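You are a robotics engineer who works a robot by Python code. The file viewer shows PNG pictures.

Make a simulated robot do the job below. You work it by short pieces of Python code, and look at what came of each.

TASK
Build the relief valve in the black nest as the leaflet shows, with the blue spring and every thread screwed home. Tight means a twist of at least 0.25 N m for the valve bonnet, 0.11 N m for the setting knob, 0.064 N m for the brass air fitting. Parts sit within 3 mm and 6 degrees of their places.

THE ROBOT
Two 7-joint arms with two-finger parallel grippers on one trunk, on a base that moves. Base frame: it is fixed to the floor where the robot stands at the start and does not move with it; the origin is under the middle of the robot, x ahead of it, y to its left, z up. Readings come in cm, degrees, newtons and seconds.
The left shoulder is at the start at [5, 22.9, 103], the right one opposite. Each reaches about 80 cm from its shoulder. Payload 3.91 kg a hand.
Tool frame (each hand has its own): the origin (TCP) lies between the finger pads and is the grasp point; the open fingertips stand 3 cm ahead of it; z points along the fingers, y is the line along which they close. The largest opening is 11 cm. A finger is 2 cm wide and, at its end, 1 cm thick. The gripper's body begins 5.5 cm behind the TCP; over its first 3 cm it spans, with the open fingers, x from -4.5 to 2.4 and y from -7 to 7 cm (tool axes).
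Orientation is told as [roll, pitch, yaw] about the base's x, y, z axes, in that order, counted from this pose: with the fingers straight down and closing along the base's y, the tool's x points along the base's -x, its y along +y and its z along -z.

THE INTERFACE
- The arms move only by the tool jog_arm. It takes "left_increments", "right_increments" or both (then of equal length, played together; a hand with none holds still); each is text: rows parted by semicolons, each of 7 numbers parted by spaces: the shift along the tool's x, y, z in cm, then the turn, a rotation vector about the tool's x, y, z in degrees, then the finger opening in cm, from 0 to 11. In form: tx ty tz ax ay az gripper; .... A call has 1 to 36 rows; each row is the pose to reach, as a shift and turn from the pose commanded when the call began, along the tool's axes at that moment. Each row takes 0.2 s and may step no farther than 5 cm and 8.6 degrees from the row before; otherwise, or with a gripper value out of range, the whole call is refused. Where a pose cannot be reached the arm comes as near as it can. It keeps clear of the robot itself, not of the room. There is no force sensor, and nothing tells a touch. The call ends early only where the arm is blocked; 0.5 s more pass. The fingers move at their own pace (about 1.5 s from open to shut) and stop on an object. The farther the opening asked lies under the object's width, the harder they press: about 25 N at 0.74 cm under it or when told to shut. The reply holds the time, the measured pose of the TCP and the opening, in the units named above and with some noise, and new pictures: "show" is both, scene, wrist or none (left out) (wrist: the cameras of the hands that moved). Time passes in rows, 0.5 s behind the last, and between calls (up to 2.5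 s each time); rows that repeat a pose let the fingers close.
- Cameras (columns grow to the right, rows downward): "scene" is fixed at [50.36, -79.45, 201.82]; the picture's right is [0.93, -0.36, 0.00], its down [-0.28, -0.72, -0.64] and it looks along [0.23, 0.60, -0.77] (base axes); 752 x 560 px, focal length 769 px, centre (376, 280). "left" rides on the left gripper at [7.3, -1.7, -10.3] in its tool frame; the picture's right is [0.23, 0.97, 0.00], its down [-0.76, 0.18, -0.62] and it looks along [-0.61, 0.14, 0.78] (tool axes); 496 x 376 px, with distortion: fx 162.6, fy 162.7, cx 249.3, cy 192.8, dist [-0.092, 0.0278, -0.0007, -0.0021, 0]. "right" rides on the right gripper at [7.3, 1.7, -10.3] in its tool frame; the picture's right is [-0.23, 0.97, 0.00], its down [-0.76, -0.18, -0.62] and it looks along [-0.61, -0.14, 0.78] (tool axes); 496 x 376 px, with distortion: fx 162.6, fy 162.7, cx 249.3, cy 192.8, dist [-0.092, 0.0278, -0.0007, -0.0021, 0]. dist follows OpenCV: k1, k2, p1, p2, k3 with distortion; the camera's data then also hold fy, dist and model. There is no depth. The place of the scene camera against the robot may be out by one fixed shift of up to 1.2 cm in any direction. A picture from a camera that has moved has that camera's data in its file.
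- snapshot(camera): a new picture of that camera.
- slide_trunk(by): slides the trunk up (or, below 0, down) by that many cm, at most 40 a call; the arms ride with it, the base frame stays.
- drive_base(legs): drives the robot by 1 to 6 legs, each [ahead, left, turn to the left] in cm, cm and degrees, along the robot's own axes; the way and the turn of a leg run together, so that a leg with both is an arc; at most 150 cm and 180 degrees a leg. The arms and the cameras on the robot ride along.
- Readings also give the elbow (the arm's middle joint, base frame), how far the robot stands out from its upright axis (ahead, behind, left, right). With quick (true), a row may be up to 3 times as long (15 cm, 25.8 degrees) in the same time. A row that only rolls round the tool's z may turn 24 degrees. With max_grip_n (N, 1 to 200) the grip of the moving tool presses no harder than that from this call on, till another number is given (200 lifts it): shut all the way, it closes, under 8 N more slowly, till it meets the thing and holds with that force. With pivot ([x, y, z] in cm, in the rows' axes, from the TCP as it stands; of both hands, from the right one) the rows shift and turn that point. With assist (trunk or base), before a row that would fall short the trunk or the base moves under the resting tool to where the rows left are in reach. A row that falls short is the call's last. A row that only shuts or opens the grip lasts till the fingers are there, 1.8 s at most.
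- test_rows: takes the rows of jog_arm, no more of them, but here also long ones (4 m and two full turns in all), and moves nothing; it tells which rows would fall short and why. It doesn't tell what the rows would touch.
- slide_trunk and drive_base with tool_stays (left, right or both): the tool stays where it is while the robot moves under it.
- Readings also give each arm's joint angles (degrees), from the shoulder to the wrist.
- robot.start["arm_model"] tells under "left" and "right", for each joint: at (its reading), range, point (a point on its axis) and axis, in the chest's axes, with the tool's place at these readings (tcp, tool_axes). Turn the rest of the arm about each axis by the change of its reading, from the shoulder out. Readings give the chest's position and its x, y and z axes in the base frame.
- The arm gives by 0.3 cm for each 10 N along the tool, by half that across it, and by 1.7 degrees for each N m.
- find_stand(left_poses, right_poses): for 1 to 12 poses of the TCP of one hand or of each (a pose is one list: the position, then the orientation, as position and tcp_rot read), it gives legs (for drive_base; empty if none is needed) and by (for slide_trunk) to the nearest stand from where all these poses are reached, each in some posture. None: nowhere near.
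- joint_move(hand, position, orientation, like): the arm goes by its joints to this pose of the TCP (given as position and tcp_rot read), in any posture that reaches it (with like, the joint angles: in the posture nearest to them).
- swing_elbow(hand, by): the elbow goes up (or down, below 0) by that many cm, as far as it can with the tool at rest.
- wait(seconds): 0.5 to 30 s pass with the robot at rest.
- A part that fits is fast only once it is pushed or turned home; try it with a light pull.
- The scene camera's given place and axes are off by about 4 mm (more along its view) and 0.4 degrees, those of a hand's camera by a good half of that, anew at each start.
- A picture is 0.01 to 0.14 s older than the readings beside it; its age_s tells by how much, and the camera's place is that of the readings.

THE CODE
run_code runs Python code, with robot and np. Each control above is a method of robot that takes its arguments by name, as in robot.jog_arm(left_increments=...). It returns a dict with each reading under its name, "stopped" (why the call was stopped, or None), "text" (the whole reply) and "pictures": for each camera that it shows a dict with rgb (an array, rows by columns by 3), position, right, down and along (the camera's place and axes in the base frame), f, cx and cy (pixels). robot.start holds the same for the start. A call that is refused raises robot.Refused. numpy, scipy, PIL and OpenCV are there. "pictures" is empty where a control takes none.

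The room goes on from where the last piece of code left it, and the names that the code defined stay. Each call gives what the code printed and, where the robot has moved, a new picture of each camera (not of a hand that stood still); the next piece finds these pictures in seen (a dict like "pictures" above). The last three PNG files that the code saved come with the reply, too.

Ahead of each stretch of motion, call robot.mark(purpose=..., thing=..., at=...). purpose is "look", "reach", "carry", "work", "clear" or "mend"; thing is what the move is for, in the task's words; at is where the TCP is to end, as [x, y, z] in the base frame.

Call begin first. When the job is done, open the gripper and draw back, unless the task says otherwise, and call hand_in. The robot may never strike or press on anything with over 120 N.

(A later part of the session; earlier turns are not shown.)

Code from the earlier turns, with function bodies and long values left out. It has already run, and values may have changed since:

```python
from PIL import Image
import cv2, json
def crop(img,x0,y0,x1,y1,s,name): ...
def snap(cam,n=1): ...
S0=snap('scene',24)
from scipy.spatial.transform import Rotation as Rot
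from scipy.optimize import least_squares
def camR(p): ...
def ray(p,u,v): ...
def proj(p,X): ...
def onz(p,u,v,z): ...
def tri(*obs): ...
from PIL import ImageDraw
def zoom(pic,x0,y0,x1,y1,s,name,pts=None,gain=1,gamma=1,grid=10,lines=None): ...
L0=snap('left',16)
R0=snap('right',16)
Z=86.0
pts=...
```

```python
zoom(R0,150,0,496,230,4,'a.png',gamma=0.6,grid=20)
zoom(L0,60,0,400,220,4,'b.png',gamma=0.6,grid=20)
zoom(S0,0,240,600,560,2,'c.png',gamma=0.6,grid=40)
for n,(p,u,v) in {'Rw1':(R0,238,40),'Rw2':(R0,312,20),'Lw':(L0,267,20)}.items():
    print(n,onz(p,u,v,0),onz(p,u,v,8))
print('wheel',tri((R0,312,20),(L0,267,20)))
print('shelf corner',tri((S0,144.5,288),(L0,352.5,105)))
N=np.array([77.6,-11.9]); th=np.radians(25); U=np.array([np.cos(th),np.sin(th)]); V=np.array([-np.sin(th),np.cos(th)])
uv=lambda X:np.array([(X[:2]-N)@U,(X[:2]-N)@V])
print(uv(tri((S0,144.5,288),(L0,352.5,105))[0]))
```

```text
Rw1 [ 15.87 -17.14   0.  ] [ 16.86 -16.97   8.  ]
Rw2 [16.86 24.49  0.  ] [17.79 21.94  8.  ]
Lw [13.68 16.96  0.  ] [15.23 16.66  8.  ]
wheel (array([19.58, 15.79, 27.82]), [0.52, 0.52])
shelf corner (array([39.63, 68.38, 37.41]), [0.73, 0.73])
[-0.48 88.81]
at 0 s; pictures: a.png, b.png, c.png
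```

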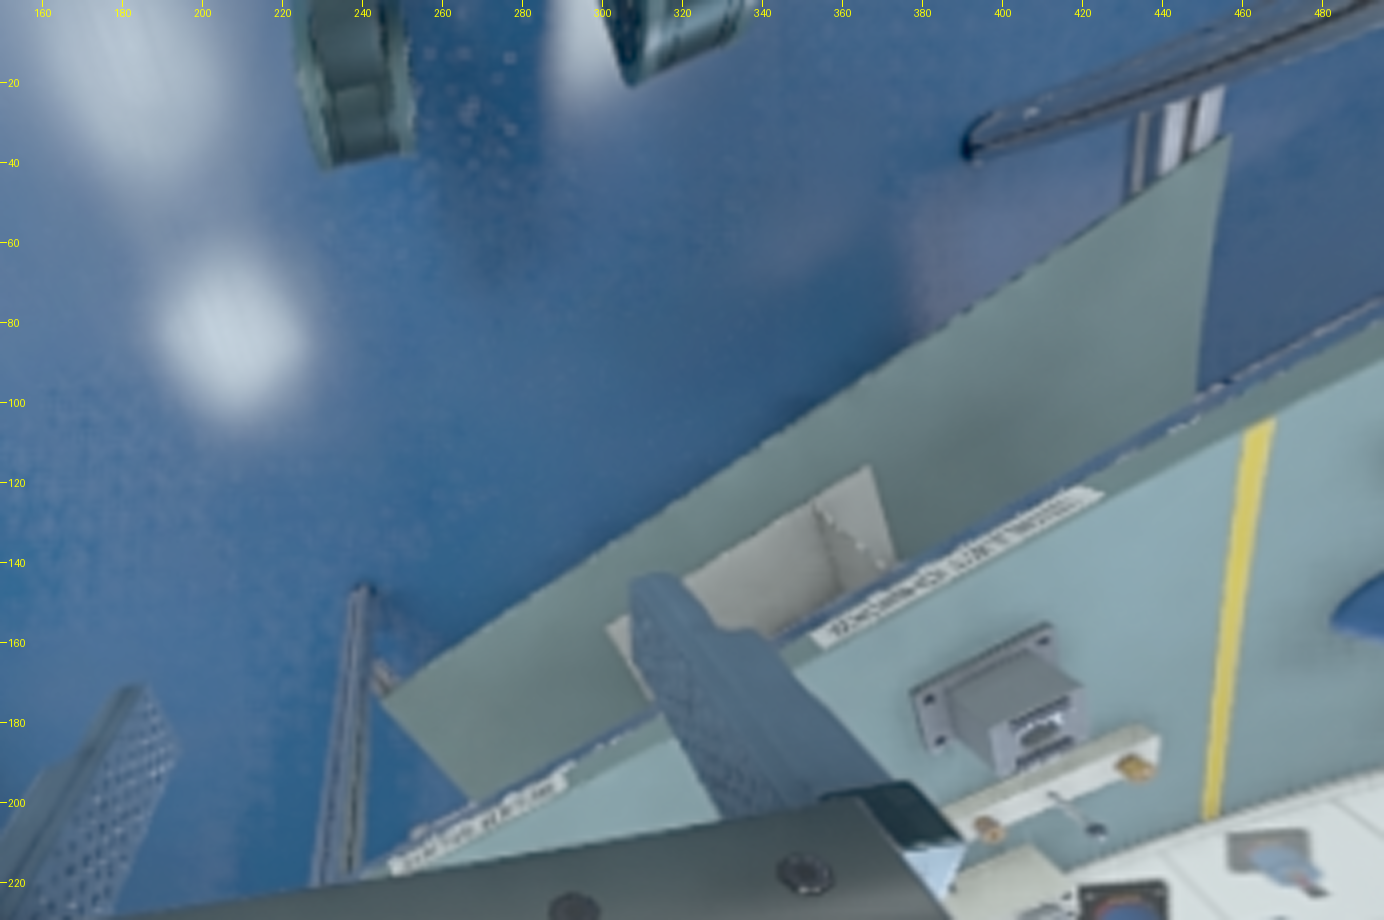

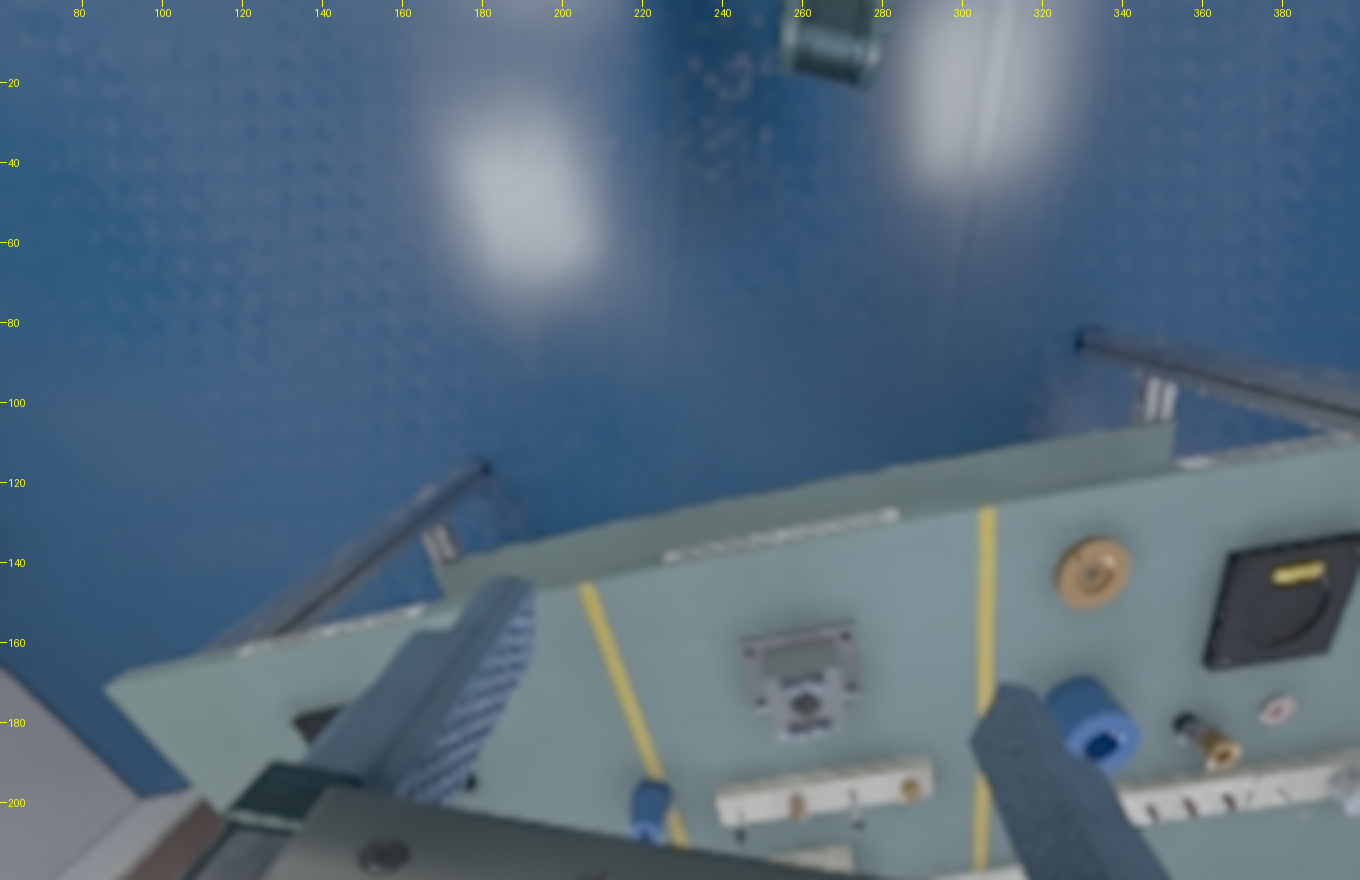

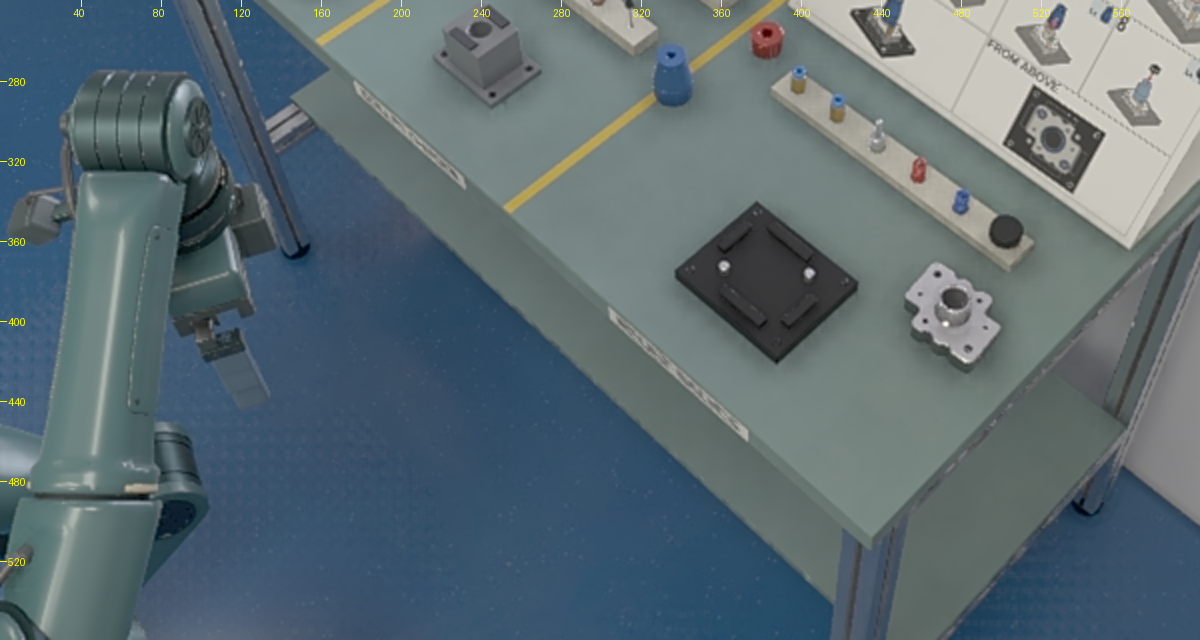

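```python
AM=robot.start['arm_model']
def fk(h,q):
    m=AM[h]; R=np.eye(3); t=np.zeros(3); P=[]
    for i in range(7):
        p=np.array(m['point'][i]); a=np.array(m['axis'][i]); a=a/np.linalg.norm(a)
        P.append(R@p+t)
        Ri=Rot.from_rotvec(a*np.radians(q[i]-m['at'][i])).as_matrix()
        t=t+R@(p-Ri@p); R=R@Ri
    return R@np.array(m['tcp'])+t, R@np.array(m['tool_axes']).T, np.array(P)
RD=np.diag([-1.,1,-1])
def Rtool(rpy): return Rot.from_euler('xyz',rpy,degrees=True).as_matrix()@RD
def ik(h,pos,R,q0=None,w=0.002):
    m=AM[h]; q0=np.array(m['at'] if q0 is None else q0,float); lo,hi=np.array(m['range']).T
    def f(q):
        p,Rq,_=fk(h,q); return np.r_[p-pos,20*Rot.from_matrix(Rq@R.T).as_rotvec(),w*(q-q0)]
    s=least_squares(f,np.clip(q0,lo+1e-3,hi-1e-3),bounds=(lo,hi)); return s.x,np.linalg.norm(s.fun[:6])
for (bu,bv,bz) in [(-38,20,113),(-36,20,113),(-36,22,115)]:
    print(bu,bv,bz)
    for h,n,u,v,z,yaw in [('right','nest',0,0,91,0),('right','nestHi',0,0,106,0),('right','body',8.2,-14.2,90,0),('right','fit1',17.5,12.4,90,0),('right','knob',17.5,-13,90,0),('right','bonnet',9.1,21,91,0),('left','bonnet',9.1,21,91,0),('left','bush',11.8,69.4,91,45),('left','nest',0,0,93,0),('left','nestHi',0,0,102,0)]:
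        q,e=ik(h,np.array([u-bu,v-bv,z-bz]),Rtool([0,0,yaw]))
        print('  ',h,n,np.round(q),round(e,2),'elbow',fk(h,q)[2][3]+[bu,bv,bz])
```

```text
-38 20 113
   right nest [  94.   54. -100.  122.  -92.   83. -112.] 0.0 elbow [-13.12 -26.76 113.97]
   right nestHi [ 109.   52.  -89.  117.  -72.   99. -114.] 0.0 elbow [-13.67 -26.26 119.75]
   right body [  94.   63. -103.   98.  -89.   81. -145.] 0.0 elbow [-17.17 -29.62 113.73]
   right fit1 [  91.   16. -100.   68.  -85.   81. -129.] 0.0 elbow [ -2.64  -9.5  113.33]
   right knob [  92.   46. -101.   72.  -86.   81. -155.] 0.0 elbow [-10.16 -23.95 113.37]
   right bonnet [  93.   10.  -99.   83.  -86.   82. -108.] 0.0 elbow [ -2.17  -6.55 114.25]
   left bonnet [ 104.   11. -115.   85.  -73.   70. -111.] 0.0 elbow [ -2.91  46.79 119.71]
   left bush [ 109.   62. -126.   70.  -75.   75. -131.] 0.0 elbow [-17.41  69.47 117.1 ]
   left nest [ 101.  -23. -105.   63.  -72.   78.  -97.] 0.0 elbow [ -5.6   29.01 117.63]
   left nestHi [ 114.  -23. -103.   61.  -59.   83. -101.] 0.0 elbow [ -7.44  28.99 123.89]
-36 20 113
   right nest [  94.   56. -101.  126.  -93.   83. -110.] 0.0 elbow [-11.86 -27.35 113.91]
   right nestHi [ 110.   54.  -88.  121.  -71.   99. -111.] 0.0 elbow [-12.43 -26.87 119.75]
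   right body [  95.   66. -103.  103.  -90.   81. -143.] 0.0 elbow [-16.65 -30.45 113.73]
   right fit1 [  92.   19. -100.   74.  -86.   81. -125.] 0.0 elbow [ -0.98 -10.89 113.46]
   right knob [  92.   50. -101.   79.  -87.   81. -152.] 0.0 elbow [ -9.54 -25.35 113.5 ]
   right bonnet [  93.   12.  -99.   88.  -87.   82. -105.] 0.0 elbow [ -0.27  -7.24 114.3 ]
   left bonnet [ 105.   12. -114.   91.  -75.   69. -107.] 0.0 elbow [ -1.09  47.43 120.09]
   left bush [ 111.   66. -127.   76.  -77.   76. -129.] 0.0 elbow [-17.42  70.56 116.99]
   left nest [ 103.  -23. -106.   68.  -70.   75.  -94.] 0.0 elbow [ -3.83  29.02 118.89]
   left nestHi [ 118.  -23. -106.   65.  -54.   79.  -99.] 0.0 elbow [ -6.29  29.02 125.73]
-36 22 115
   right nest [  92.   59. -103.  126.  -96.   80. -113.] 0.0 elbow [-13.32 -26.45 115.19]
   right nestHi [ 108.   58.  -90.  123.  -74.   97. -114.] 0.0 elbow [-13.94 -26.26 120.55]
   right body [  93.   68. -105.  101.  -91.   78. -146.] 0.0 elbow [-17.34 -28.8  115.21]
   right fit1 [  90.   21. -101.   76.  -87.   79. -126.] 0.0 elbow [ -1.4  -10.33 114.5 ]
   right knob [  90.   51. -102.   77.  -87.   79. -155.] 0.0 elbow [ -9.97 -23.77 114.75]
   right bonnet [  91.   15. -100.   90.  -89.   80. -105.] 0.0 elbow [ -0.54  -7.01 115.15]
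   left bonnet [ 102.    8. -115.   87.  -76.   68. -106.] 0.0 elbow [ -0.57  47.34 120.81]
   left bush [ 109.   65. -127.   79.  -78.   72. -125.] 0.0 elbow [-16.85  72.32 118.65]
   left nest [ 85. -23. -90.  65. -96.  88. -92.] 0.77 elbow [ -3.36  30.95 112.36]
   left nestHi [101. -23. -90.  64. -79.  89. -93.] 0.8 elbow [ -3.75  30.95 120.31]
at 0 s; pictures: none, as the robot has not moved
```

```python
for (bu,bv,bz) in [(-38,14,103),(-38,14,110),(-39,12,110)]:
    print(bu,bv,bz)
    for h,n,u,v,z,yaw in [('right','nest',0,0,91,0),('right','nestHi',0,0,106,0),('right','body',8.2,-14.2,90,0),('right','fit1',17.5,12.4,90,0),('right','knob',17.5,-13,90,0),('right','bonnet',9.1,21,91,0),('left','bonnet',9.1,21,91,0),('left','bush',11.8,69.4,91,45),('left','bushHi',11.8,69.4,103,45),('left','nest',0,0,93,0),('left','nestHi',0,0,102,0)]:
        q,e=ik(h,np.array([u-bu,v-bv,z-bz]),Rtool([0,0,yaw]))
        print('  ',h,n,np.round(q),round(e,2),'elbow',fk(h,q)[2][3]+[bu,bv,bz])
B=N+(-38)*U+14*V; print(B)
```

```text
-38 14 103
   right nest [ 104.   43.  -92.  118.  -78.   92. -105.] 0.0 elbow [ -9.56 -28.48 108.68]
   right nestHi [ 118.   38.  -83.  104.  -61.  107. -108.] 0.0 elbow [-10.58 -26.46 115.42]
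   right body [ 103.   56.  -96.  101.  -82.   93. -136.] 0.0 elbow [-14.63 -33.65 106.92]
   right fit1 [ 100.    6.  -96.   59.  -79.   91. -128.] 0.0 elbow [ -2.4  -10.12 108.25]
   right knob [ 101.   41.  -97.   74.  -82.   93. -147.] 0.0 elbow [ -8.67 -27.71 107.42]
   right bonnet [ 103.   -0.  -95.   71.  -76.   90. -109.] 0.0 elbow [ -2.74  -6.63 109.67]
   left bonnet [ 115.   22. -111.   91.  -66.   79. -117.] 0.0 elbow [ -5.97  46.55 114.9 ]
   left bush [ 117.   60. -123.   56.  -74.   90. -144.] 0.0 elbow [-17.58  63.05 109.64]
   left bushHi [ 126.   52. -122.   41.  -74.  104. -150.] 0.0 elbow [-15.72  60.19 114.14]
   left nest [ 119.  -11. -106.   77.  -56.   78. -100.] 0.0 elbow [ -6.61  28.85 117.29]
   left nestHi [ 127.  -12. -101.   69.  -49.   88. -105.] 0.0 elbow [ -8.97  28.7  120.91]
-38 14 110
   right nest [  96.   43.  -97.  120.  -87.   85. -104.] 0.0 elbow [ -9.07 -28.57 112.37]
   right nestHi [ 112.   41.  -87.  112.  -68.  100. -106.] 0.0 elbow [-10.11 -27.73 119.31]
   right body [  96.   57. -100.  102.  -88.   85. -135.] 0.0 elbow [-14.46 -33.77 111.71]
   right fit1 [  94.    6.  -99.   60.  -82.   84. -127.] 0.0 elbow [ -2.01 -10.31 111.74]
   right knob [  95.   41.  -99.   76.  -85.   85. -146.] 0.0 elbow [ -8.48 -27.9  111.63]
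   right bonnet [  96.   -0.  -98.   72.  -82.   84. -108.] 0.0 elbow [ -2.15  -6.73 112.92]
   left bonnet [ 108.   21. -114.   93.  -73.   73. -115.] 0.0 elbow [ -4.64  46.37 118.46]
   left bush [ 109.   62. -125.   58.  -73.   81. -143.] 0.0 elbow [-17.33  63.38 114.34]
   left bushHi [ 121.   58. -123.   52.  -74.   96. -145.] 0.0 elbow [-17.19  62.29 118.4 ]
   left nest [ 112.  -12. -110.   79.  -63.   72.  -97.] 0.0 elbow [ -5.06  28.37 120.59]
   left nestHi [ 121.  -11. -105.   75.  -54.   80. -101.] 0.0 elbow [ -7.11  28.91 125.2 ]
-39 12 110
   right nest [  96.   39.  -97.  116.  -87.   85. -103.] 0.0 elbow [ -8.65 -28.69 112.46]
   right nestHi [ 112.   37.  -87.  109.  -68.   99. -106.] 0.0 elbow [ -9.85 -27.9  119.64]
   right body [  96.   53. -100.  100.  -87.   85. -134.] 0.0 elbow [-13.83 -34.47 111.76]
   right fit1 [  93.    1. -100.   52.  -81.   85. -129.] 0.0 elbow [ -3.01  -9.44 111.54]
   right knob [  94.   38.  -99.   73.  -85.   85. -146.] 0.0 elbow [ -8.28 -28.25 111.62]
   right bonnet [  96.   -5.  -99.   65.  -81.   84. -111.] 0.0 elbow [ -3.42  -6.2  112.77]
   left bonnet [ 108.   24. -115.   92.  -73.   73. -118.] 0.0 elbow [ -6.03  45.64 118.25]
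   left bush [ 106.   58. -123.   48.  -70.   81. -149.] 0.0 elbow [-16.61  60.36 113.85]
   left bushHi [ 118.   54. -122.   41.  -73.   96. -152.] 0.0 elbow [-16.13  58.96 118.21]
   left nest [ 112.   -9. -110.   82.  -64.   72.  -98.] 0.0 elbow [ -5.57  28.26 120.63]
   left nestHi [ 121.   -8. -105.   78.  -55.   80. -102.] 0.0 elbow [ -7.64  28.77 125.26]
[ 37.24 -15.27]
at 0 s; pictures: none, as the robot has not moved
```

```python
for px in [(72,128),(133,173)]: print(onz(R0,*px,0), uv(onz(R0,*px,0)))
for px in [(45,255),(0,240),(30,283)]: print(onz(R0,*px,85))
zoom(R0,0,100,160,310,5,'a.png',gamma=0.6,grid=20)
```

```text
[  32.5  -154.66    0.  ] [-101.21 -110.33]
[  79.19 -134.07    0.  ] [ -50.19 -111.4 ]
[  74.45 -122.58   85.  ]
[  60.83 -124.71   85.  ]
[  96.29 -160.75   85.  ]
at 0 s; pictures: a.png
```

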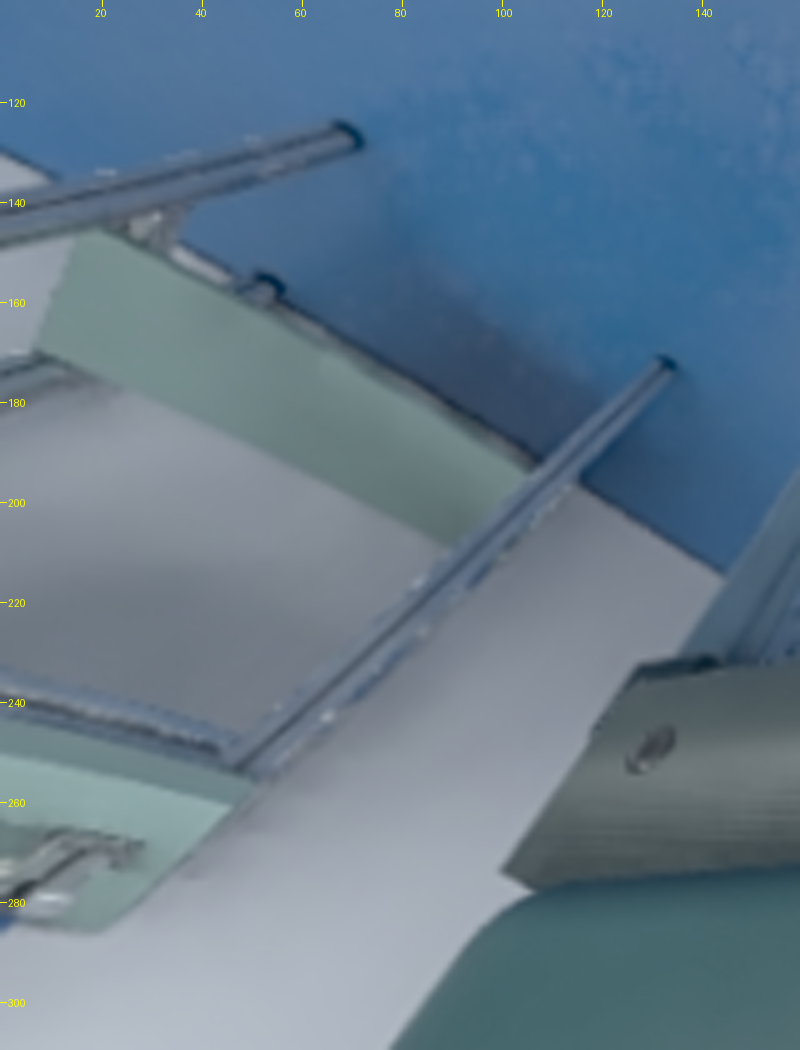

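```python
d=B-np.array([-0.08,-0.06])
robot.mark(purpose="reach",thing="valve body",at=[float(B[0]+38.3*U[0]-16.3*V[0]),float(B[1]+38.3*U[1]-16.3*V[1]),112.4])
r=robot.drive_base(legs=[[0,0,25],[float(d@U),float(d@V),0]])
print(r['text'])
last=r
```

```text
clock: 4.3
left_position: [73.29, 16.78, 119.53]
left_tcp_rot: [0.1, 0.0, 24.9]
left_opening: 11.01
left_joint angles: [137.1, 19.1, -102.7, 59.3, -52.4, 115.2, -136.2]
left_elbow: [47.45, 23.66, 124.66]
right_position: [79.11, -13.95, 112.29]
right_tcp_rot: [0.1, 0.1, 24.7]
right_opening: 10.99
right_joint angles: [123.9, 37.4, -81.0, 94.6, -57.9, 115.2, -113.1]
right_elbow: [78.17, -40.6, 117.82]
trunk travel left (down, up): [-25.0, 25.3]
robot x, y, heading: [37.29, -15.45, 24.9]
stands out: [50.9, 29.5, 38.1, 46.8]
chest position: [37.39, -15.37, 102.96]
chest axes: [[0.9072, 0.4206, -0.0009], [-0.4206, 0.9072, 0.0008], [0.0012, -0.0003, 1.0]]
at 4 s; pictures: scene, right, left
```

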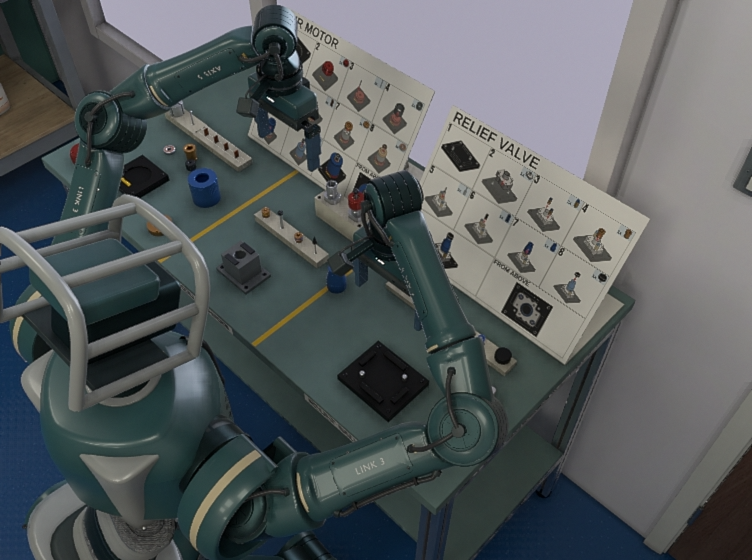

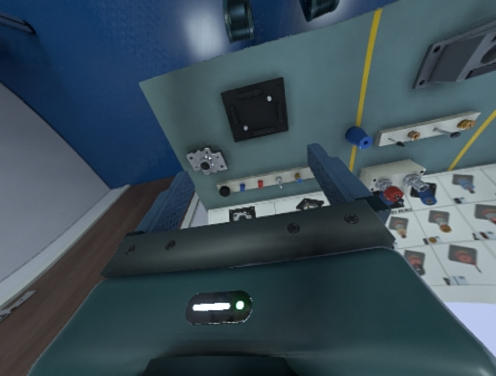

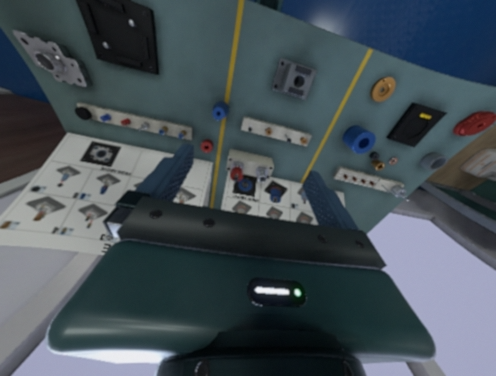

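```python
for i in range(5):
    r=robot.snapshot(camera='right'); p=r['pictures']['right']; print(list(r.keys()), p['position'], np.round(p['right'],4).tolist(), np.round(p['along'],4).tolist(), p['age_s'])
def snap(cam,n=8):
    im=[];P=[];Rs=[]
    for i in range(n):
        pic=robot.snapshot(camera=cam)['pictures'][cam]
        im.append(pic['rgb'].astype(np.float32)); P.append(pic['position']); Rs.append([pic['right'],pic['down'],pic['along']])
    pic=dict(pic); a=np.mean(im,0); pic['rgb']=np.clip(a+0.5,0,255).astype(np.uint8); pic['f32']=a
    pic['position']=np.mean(P,0); pic['right'],pic['down'],pic['along']=np.mean(Rs,0); pic['cam']=cam
    return pic
R1=snap('right',16); L1=snap('left',16); S1=snap('scene',8)
zoom(R1,175,65,385,205,7,'a.png',gamma=0.6)
zoom(L1,0,0,240,175,6,'b.png',gamma=0.6)
zoom(L1,320,60,496,210,7,'c.png',gamma=0.7)
```

```text
['stopped', 'text', 'taken', 'pictures'] [ 71.73 -15.52 122.54] [-0.2026, 0.9793, 0.0048] [0.6078, 0.1296, -0.7834] 0.03
['stopped', 'text', 'taken', 'pictures'] [ 71.73 -15.52 122.54] [-0.2026, 0.9793, 0.0048] [0.6078, 0.1296, -0.7834] 0.03
['stopped', 'text', 'taken', 'pictures'] [ 71.73 -15.52 122.54] [-0.2026, 0.9793, 0.0048] [0.6078, 0.1296, -0.7834] 0.03
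['stopped', 'text', 'taken', 'pictures'] [ 71.73 -15.52 122.54] [-0.2026, 0.9793, 0.0048] [0.6078, 0.1296, -0.7834] 0.03
['stopped', 'text', 'taken', 'pictures'] [ 71.73 -15.52 122.54] [-0.2026, 0.9793, 0.0048] [0.6078, 0.1296, -0.7834] 0.03
at 4 s; pictures: a.png, b.png, c.png
```

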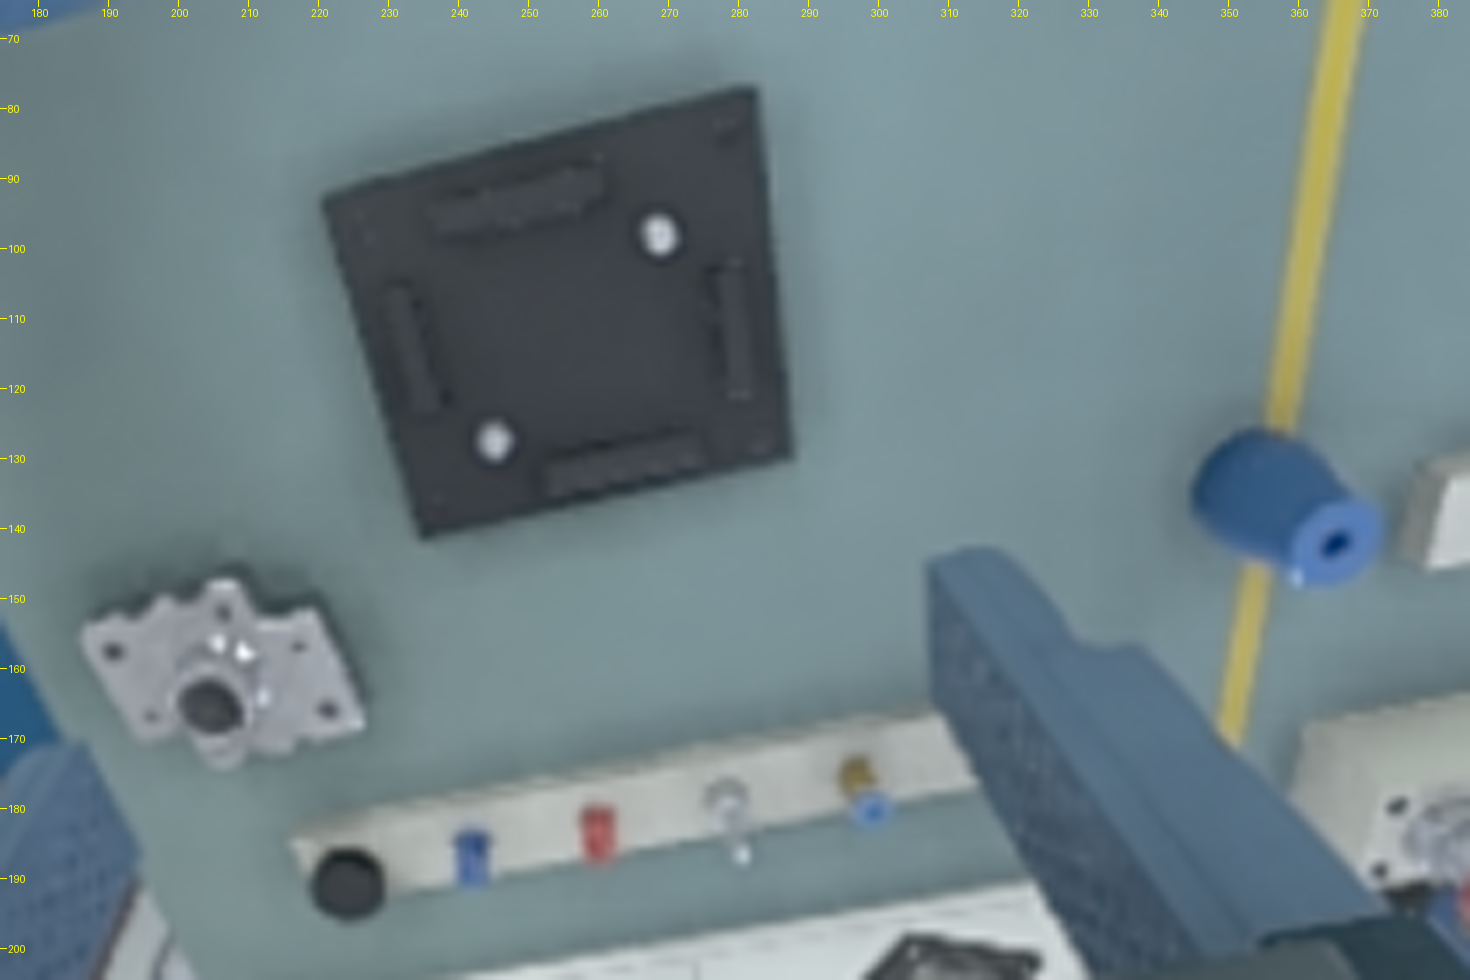

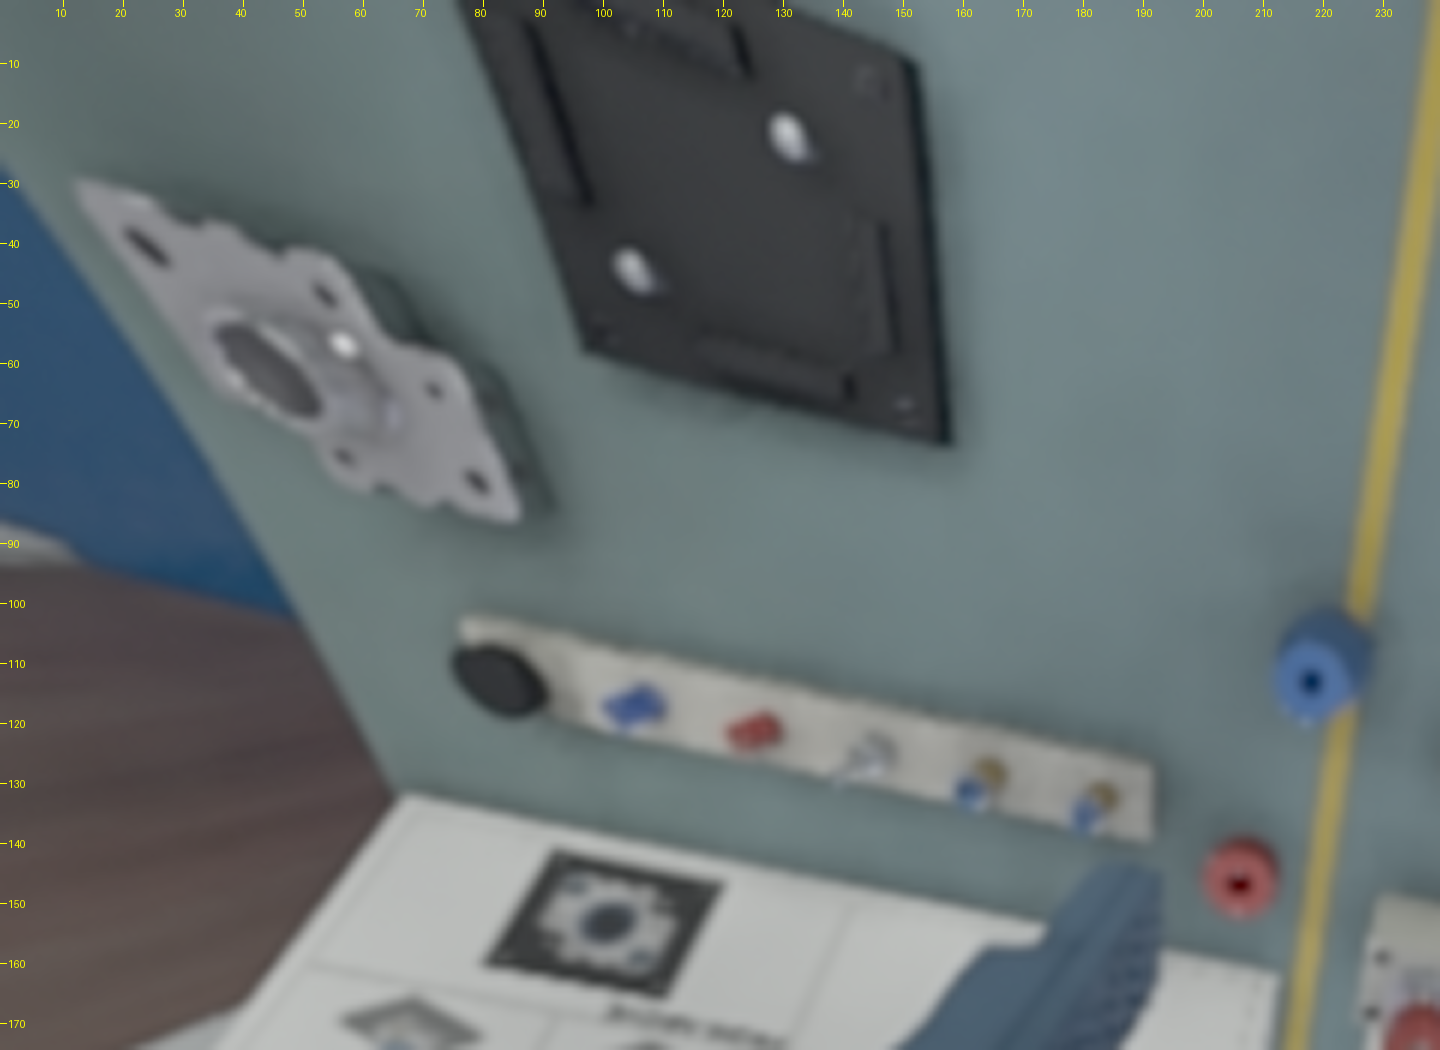

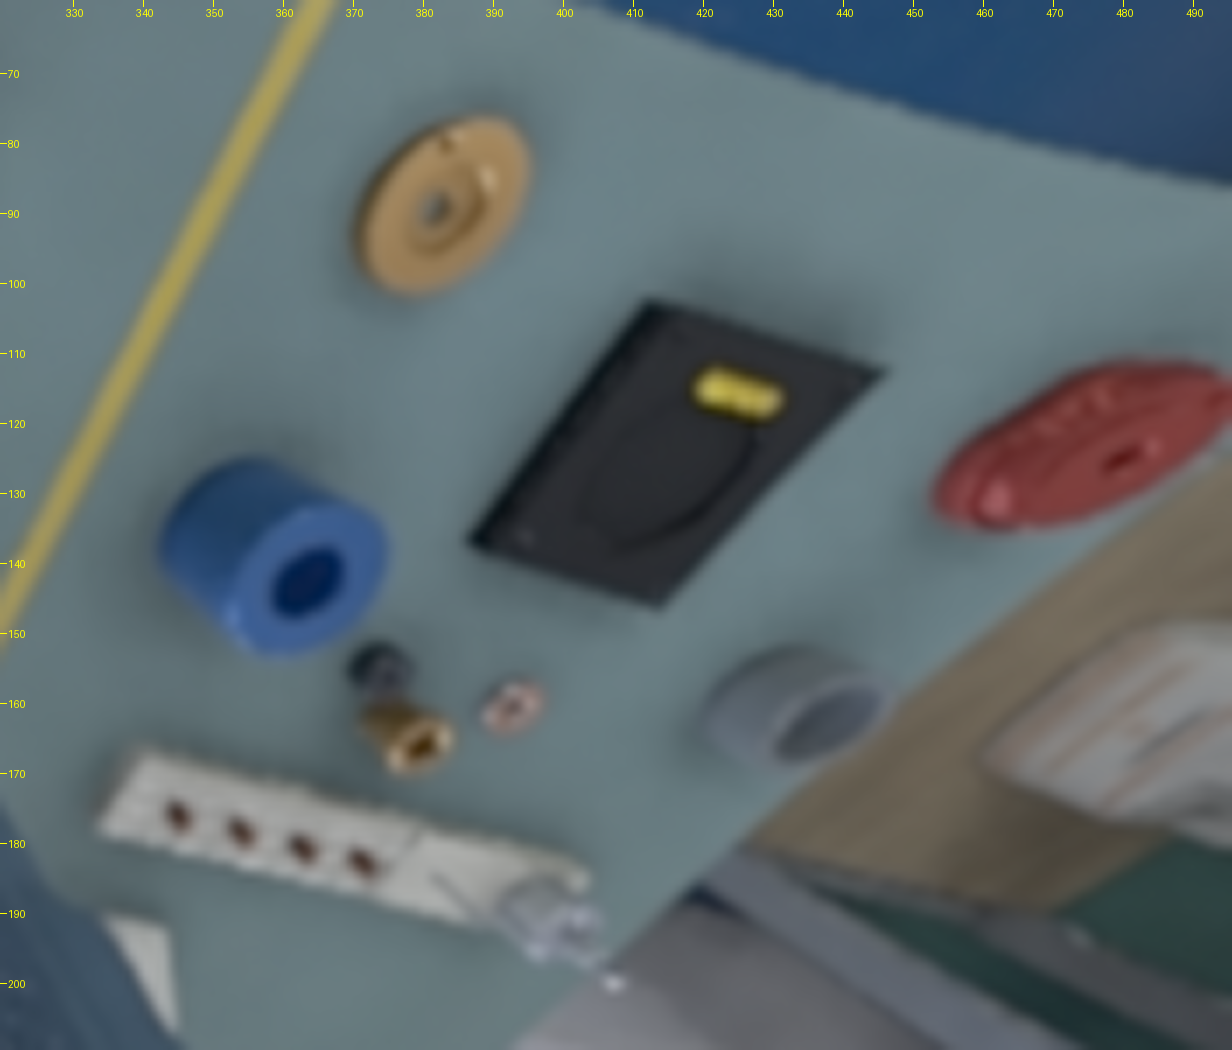

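```python
np.set_printoptions(precision=3)
print(robot.start['pictures']['right']['position'],R0['position'],robot.start['pictures']['left']['position'],L0['position'])
print(seen['right']['position'],R1['position'],seen['left']['position'],L1['position'])
for pic,rd,h in [(R0,robot.start,'right'),(R1,last,'right'),(L0,robot.start,'left'),(L1,last,'left')]:
    Rt=Rtool(rd[h+'_tcp_rot']); print(h,Rt.T@(pic['position']-rd[h+'_position']), (camR(pic)@Rt).ravel())
print(robot.snapshot(camera='right')['taken'])
```

```text
[ 31.05 -14.57 122.63] [ 31.05 -14.57 122.63] [ 38.8   12.19 129.68] [ 38.8   12.19 129.68]
[ 71.73 -15.52 122.54] [ 71.73 -15.52 122.54] [ 67.37  11.9  129.56] [ 67.37  11.9  129.56]
right [  7.233   1.713 -10.214] [-0.227  0.974  0.001 -0.763 -0.177 -0.622 -0.606 -0.142  0.783]
right [  7.379   1.675 -10.234] [-0.225  0.974 -0.003 -0.762 -0.178 -0.623 -0.608 -0.138  0.782]
left [  7.18  -1.62 -10.2 ] [ 0.228  0.974  0.    -0.761  0.179 -0.624 -0.608  0.142  0.781]
left [  7.424  -1.916 -10.033] [ 0.227  0.974  0.    -0.762  0.178 -0.623 -0.607  0.141  0.782]
at 4 s; pictures: none, as the robot has not moved
```

```python
RW=Rot.from_euler('z',25,degrees=True).as_matrix(); OW=np.array([N[0],N[1],0.])
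toW=lambda X:(np.array(X,float)-OW)@RW
toB=lambda X:np.array(X,float)@RW.T+OW
def inW(p,cam=None):
    q=dict(p); q['position']=toW(p['position']); R=camR(p)@RW; q['right'],q['down'],q['along']=R
    if cam: q['cam']=cam
    if 'f32' not in q: q['f32']=q['rgb'].astype(np.float32)
    return q
PIC={'S':inW(S0,'scene'),'L0':inW(L0,'left'),'R0':inW(R0,'right'),'L1':inW(L1,'left'),'R1':inW(R1,'right')}
def blob(pic,u,v,r,pol=-1,ch=None):
    g=pic['f32'].mean(2) if ch is None else pic['f32']@np.array(ch,np.float32)
    s=8; n=int((r*1.6+1)*s)
    for it in range(4):
        xs=np.arange(-n,n+1)/s; X,Y=np.meshgrid(xs,xs)
        P=cv2.remap(g.astype(np.float32),(X+u).astype(np.float32),(Y+v).astype(np.float32),cv2.INTER_CUBIC)*pol
        D=np.hypot(X,Y); bg=np.median(P[(D>r*1.1)&(D<r*1.5)]); pk=P[D<r].max()
        w=np.clip((P-bg)/(pk-bg)-0.35,0,0.4)*(D<r*1.2)
        u+=(w*X).sum()/w.sum(); v+=(w*Y).sum()/w.sum()
    return float(u),float(v)
OBS=[]
def add(name,pk,u,v,r=None,pol=-1,sig=None,ch=None):
    if r: u,v=blob(PIC[pk],u,v,r,pol,ch)
    OBS[:]=[o for o in OBS if not(o[0]==name and o[1]==pk)]
    OBS.append((name,pk,u,v,sig or (0.2 if r else 0.45)))
for n,a in {'pin1':[('S',361.3,372.3,4,1),('R1',268.7,98,4,1),('L1',130.3,21.3,4,1)],
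 'pin2':[('S',404,375.8,4,1),('R1',245,127.5,4,1),('L1',104.4,44,4,1)],
 'port1':[('S',468.2,376.5,3,-1),('R1',221.4,165.9,2.5,-1),('L1',79,79.8,3.2,-1)],
 'port2':[('S',483.5,413.8,3,-1),('R1',190.6,157.6,2.5,-1),('L1',24.2,40.7,5,-1)],
 'hA':[('S',459.5,386.5,2.3,-1),('R1',217.1,156.8,2,-1),('L1',72,64.3,2.5,-1)],
 'hB':[('S',462,400,2.5,-1),('R1',206.4,152,2,-1),('L1',53.8,48.6,3,-1)],
 'hC':[('S',492.1,403.3,2.3,-1),('R1',196,166.9,1.8,-1)],
 'hD':[('S',489.1,389.7,2.5,-1),('L1',57,75.6,2.3,-1)],
 'bore':[('S',476.8,388.8),('R1',204.6,165.4),('L1',44.7,61.5)],
 'bonnet':[('S',335,266.6,3.2,-1),('R1',365.4,142.1,3.2,-1),('L1',218,113.1,3,-1)],
 'redcap':[('S',382.8,255.8,3.8,-1),('L1',206,146.8,3,-1)],
 'fit1':[('S',398.8,275),('L1',180.2,135.3)],
 'fit2':[('S',418.4,289.4),('L1',161.1,131.4),('R1',299.1,180.3)],
 'poptip':[('S',439.2,300.5),('R1',280.5,186.5),('L1',139.3,129.3)],
 'nestA':[('S',377.8,340),('R1',287.8,130),('L1',155.7,73.5)],
 'nestB':[('S',428.6,380.5),('R1',234.3,141.9),('L1',96.5,58)],
 'nestD':[('S',336.8,375),('R1',282.6,76.7),('L1',150.3,9)],
 'tapeL':[('S',158.7,261),('L0',306.5,126.3),('R0',464.3,105.5)],
 'tapeR':[('S',252.8,344.5),('L0',206,145.6)],
 'g1':[('S',221.5,266.5,2.5,-1),('L0',271,158.3,2,-1),('R0',410.3,159.5,2.2,-1)],
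 'g2':[('S',245.5,286.7,2.5,-1),('L0',246.8,162.3,2,-1),('R0',381.8,174.2,2.2,-1)],
 'g3':[('S',263.8,273.7,2.5,-1),('L0',249.7,174.8,2,-1),('R0',384.3,184.4,2.2,-1)],
 'bush':[('S',189.5,147.9),('L0',365,188),('L1',379.6,165.9)],
 'bearing':[('S',168.8,148.8),('L0',378.8,177),('L1',392.6,160.4)],
 'house':[('S',201.8,177.3),('L0',335,186),('L1',363.3,142.5)],
 }.items():
    for o in a: add(n,*o)
def adj(p,dm,dp):
    # dm: mount error in camera axes (t,rot), dp: this picture's own error
    q=dict(p); R=camR(p); d=dm+dp
    q['position']=p['position']+R.T@d[:3]; R2=Rot.from_rotvec(np.radians(d[3:])).as_matrix()@R
    q['right'],q['down'],q['along']=R2; return q
PT={}; MOUNT={c:np.zeros(6) for c in('scene','left','right')}; CAM={}; PP=np.zeros(2)
def bundle(verbose=True):
    global PP
    names=sorted({o[0] for o in OBS}); names=[n for n in names if sum(o[0]==n for o in OBS)>1]
    obs=[o for o in OBS if o[0] in names]; pks=sorted({o[1] for o in obs}); cams=['scene','left','right']
    X0=np.array([PT[n] if n in PT else tri(*[(PIC[o[1]],o[2],o[3]) for o in obs if o[0]==n])[0] for n in names])
    by={k:[o for o in obs if o[1]==k] for k in pks}
    def un(x): return x[:18].reshape(3,6),x[18:18+6*len(pks)].reshape(-1,6),x[18+6*len(pks):].reshape(-1,3)
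    def f(x):
        m,dp,X=un(x); r=[]
        for i,k in enumerate(pks):
            c=adj(PIC[k],m[cams.index(PIC[k]['cam'])],dp[i]); o=by[k]
            e=(proj(c,X[[names.index(a[0]) for a in o]])-np.array([a[2:4] for a in o]))/np.array([a[4] for a in o])[:,None]
            r.append(e.ravel())
        r.append(m[0]/[.8,.8,.8,.3,.3,.3]); r.append((m[1:]/[.15,.15,.2,.2,.2,.2]).ravel()); r.append((dp/[.08,.08,.08,.08,.08,.08]).ravel())
        return np.concatenate(r)
    s=least_squares(f,np.r_[np.zeros(18+6*len(pks)),X0.ravel()],loss='soft_l1',f_scale=2)
    m,dp,X=un(s.x)
    for i,c in enumerate(cams): MOUNT[c]=m[i]
    for i,k in enumerate(pks): CAM[k]=adj(PIC[k],MOUNT[PIC[k]['cam']],dp[i])
    for n,x in zip(names,X): PT[n]=x
    if verbose:
        for c in cams: print(c,MOUNT[c])
        for i,k in enumerate(pks): print(k,dp[i])
        for n in names: print(n,PT[n],[(o[1],np.round(proj(CAM[o[1]],PT[n])[0]-o[2:4],1).tolist()) for o in obs if o[0]==n])
bundle()
```

```text
scene [ 0.23   0.28   0.911  0.226 -0.397 -0.22 ]
left [-0.141  0.069 -0.298 -0.011  0.01   0.049]
right [ 0.07  -0.06   0.214 -0.021  0.116  0.041]
L0 [ 0.001 -0.05  -0.026 -0.04  -0.01  -0.005]
L1 [-0.038  0.074 -0.013  0.038  0.011  0.013]
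R0 [-0.025  0.008  0.023  0.008  0.039 -0.006]
R1 [ 0.046 -0.025  0.007 -0.011 -0.021  0.013]
S [ 0.002  0.003  0.008  0.015 -0.024 -0.015]
bearing [12.169 76.097 85.029] [('S', [0.1, 0.2]), ('L0', [0.0, 0.0]), ('L1', [0.2, 0.2])]
bonnet [10.597 20.669 90.043] [('S', [-0.1, -0.1]), ('R1', [-0.1, 0.1]), ('L1', [0.0, -0.0])]
bore [  8.919 -15.106  88.578] [('S', [-0.1, 0.1]), ('R1', [0.0, 0.3]), ('L1', [0.0, -0.0])]
bush [14.206 70.539 87.351] [('S', [-0.1, 0.1]), ('L0', [0.2, 0.3]), ('L1', [-0.1, -0.0])]
fit1 [18.441 11.452 88.47 ] [('S', [-0.0, 0.0]), ('L1', [-0.0, 0.1])]
fit2 [18.471  6.474 88.333] [('S', [0.0, 0.1]), ('L1', [-0.1, 0.1]), ('R1', [0.2, -0.1])]
g1 [-2.019 39.949 85.284] [('S', [0.0, -0.1]), ('L0', [0.0, -0.2]), ('R0', [-0.0, 0.1])]
g2 [-2.12  32.529 85.337] [('S', [0.1, -0.0]), ('L0', [-0.1, -0.0]), ('R0', [0.1, -0.1])]
g3 [ 2.458 32.478 85.304] [('S', [-0.1, 0.0]), ('L0', [0.1, 0.1]), ('R0', [-0.1, 0.0])]
hA [  8.339 -12.073  86.613] [('S', [0.0, 0.0]), ('R1', [0.1, 0.0]), ('L1', [-0.0, -0.0])]
hB [  6.575 -14.099  86.613] [('S', [0.1, 0.0]), ('R1', [0.1, 0.0]), ('L1', [0.0, -0.1])]
hC [  9.65  -18.185  86.531] [('S', [0.0, -0.0]), ('R1', [-0.0, -0.1])]
hD [ 11.323 -16.181  86.607] [('S', [-0.1, 0.0]), ('L1', [-0.0, 0.1])]
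house [ 8.526 58.178 90.272] [('S', [0.0, 0.1]), ('L0', [-0.1, -0.0]), ('L1', [0.2, 0.2])]
nestA [ 6.028  5.203 85.948] [('S', [-0.0, 0.1]), ('R1', [0.1, 0.0]), ('L1', [-0.1, 0.1])]
nestB [ 5.947 -7.12  85.892] [('S', [0.1, -0.0]), ('R1', [0.1, -0.2]), ('L1', [-0.1, 0.1])]
nestD [-4.191  5.399 85.607] [('S', [0.3, 0.1]), ('R1', [0.3, 0.3]), ('L1', [0.2, -0.3])]
pin1 [-1.405  2.056 86.911] [('S', [0.1, -0.1]), ('R1', [-0.0, -0.3]), ('L1', [-0.1, 0.1])]
pin2 [ 3.133 -3.823 86.94 ] [('S', [-0.1, 0.0]), ('R1', [-0.1, -0.0]), ('L1', [-0.1, 0.1])]
poptip [18.535  1.484 89.358] [('S', [0.1, -0.1]), ('R1', [-0.0, -0.0]), ('L1', [0.1, -0.2])]
port1 [ 10.931 -11.893  86.609] [('S', [-0.0, 0.0]), ('R1', [0.0, 0.1]), ('L1', [-0.0, -0.0])]
port2 [  6.988 -18.396  86.647] [('S', [-0.0, 0.0]), ('R1', [-0.0, 0.1]), ('L1', [0.1, -0.1])]
redcap [21.102 18.002 86.604] [('S', [0.0, -0.0]), ('L1', [0.0, -0.1])]
tapeL [-9.384 50.868 84.448] [('S', [0.0, -0.1]), ('L0', [-0.2, 0.1]), ('R0', [-0.0, -0.2])]
tapeR [-9.668 21.866 84.411] [('S', [0.1, -0.1]), ('L0', [-0.0, -0.2])]
at 4 s; pictures: none, as the robot has not moved
```

```python
def ortho(c,cu,cv_,z,half,s,gamma=0.6,gain=1):
    n=int(2*half*s); a=(np.arange(n)+0.5)/s-half
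    VV,UU=np.meshgrid(cv_-a,cu-a)   # up = +u, left = +v
    P=proj(c,np.stack([UU.ravel(),VV.ravel(),np.full(UU.size,z)],1)).astype(np.float32)
    im=cv2.remap(c['f32'].astype(np.float32),P[:,0].reshape(n,n),P[:,1].reshape(n,n),cv2.INTER_CUBIC)
    im=Image.fromarray((255*np.clip(im*gain/255,0,1)**gamma).astype(np.uint8)); d=ImageDraw.Draw(im)
    for k in range(int(np.ceil(cv_-half)),int(cv_+half)+1):
        x=(cv_+half-k)*s; d.line([x,0,x,8],fill=(255,255,0)); d.text((x-6,9),str(k),fill=(255,255,0))
    for k in range(int(np.ceil(cu-half)),int(cu+half)+1):
        y=(cu+half-k)*s; d.line([0,y,8,y],fill=(255,255,0)); d.text((10,y-5),str(k),fill=(255,255,0))
    im.T=lambda u,v:((cv_+half-v)*s,(cu+half-u)*s)
    return im
def side(ims,name):
    W=sum(i.width for i in ims); H=max(i.height for i in ims); o=Image.new('RGB',(W,H)); x=0
    for i in ims: o.paste(i,(x,0)); x+=i.width
    o.save(name)
side([ortho(CAM[k],8.96,-15.14,86.61,5.5,50,0.8) for k in('S','R1','L1')],'a.png')
side([ortho(CAM[k],0.86,-0.88,86.5,7,50,0.8,4) for k in('S','R1')],'b.png')
```

```text
at 4 s; pictures: a.png, b.png
```

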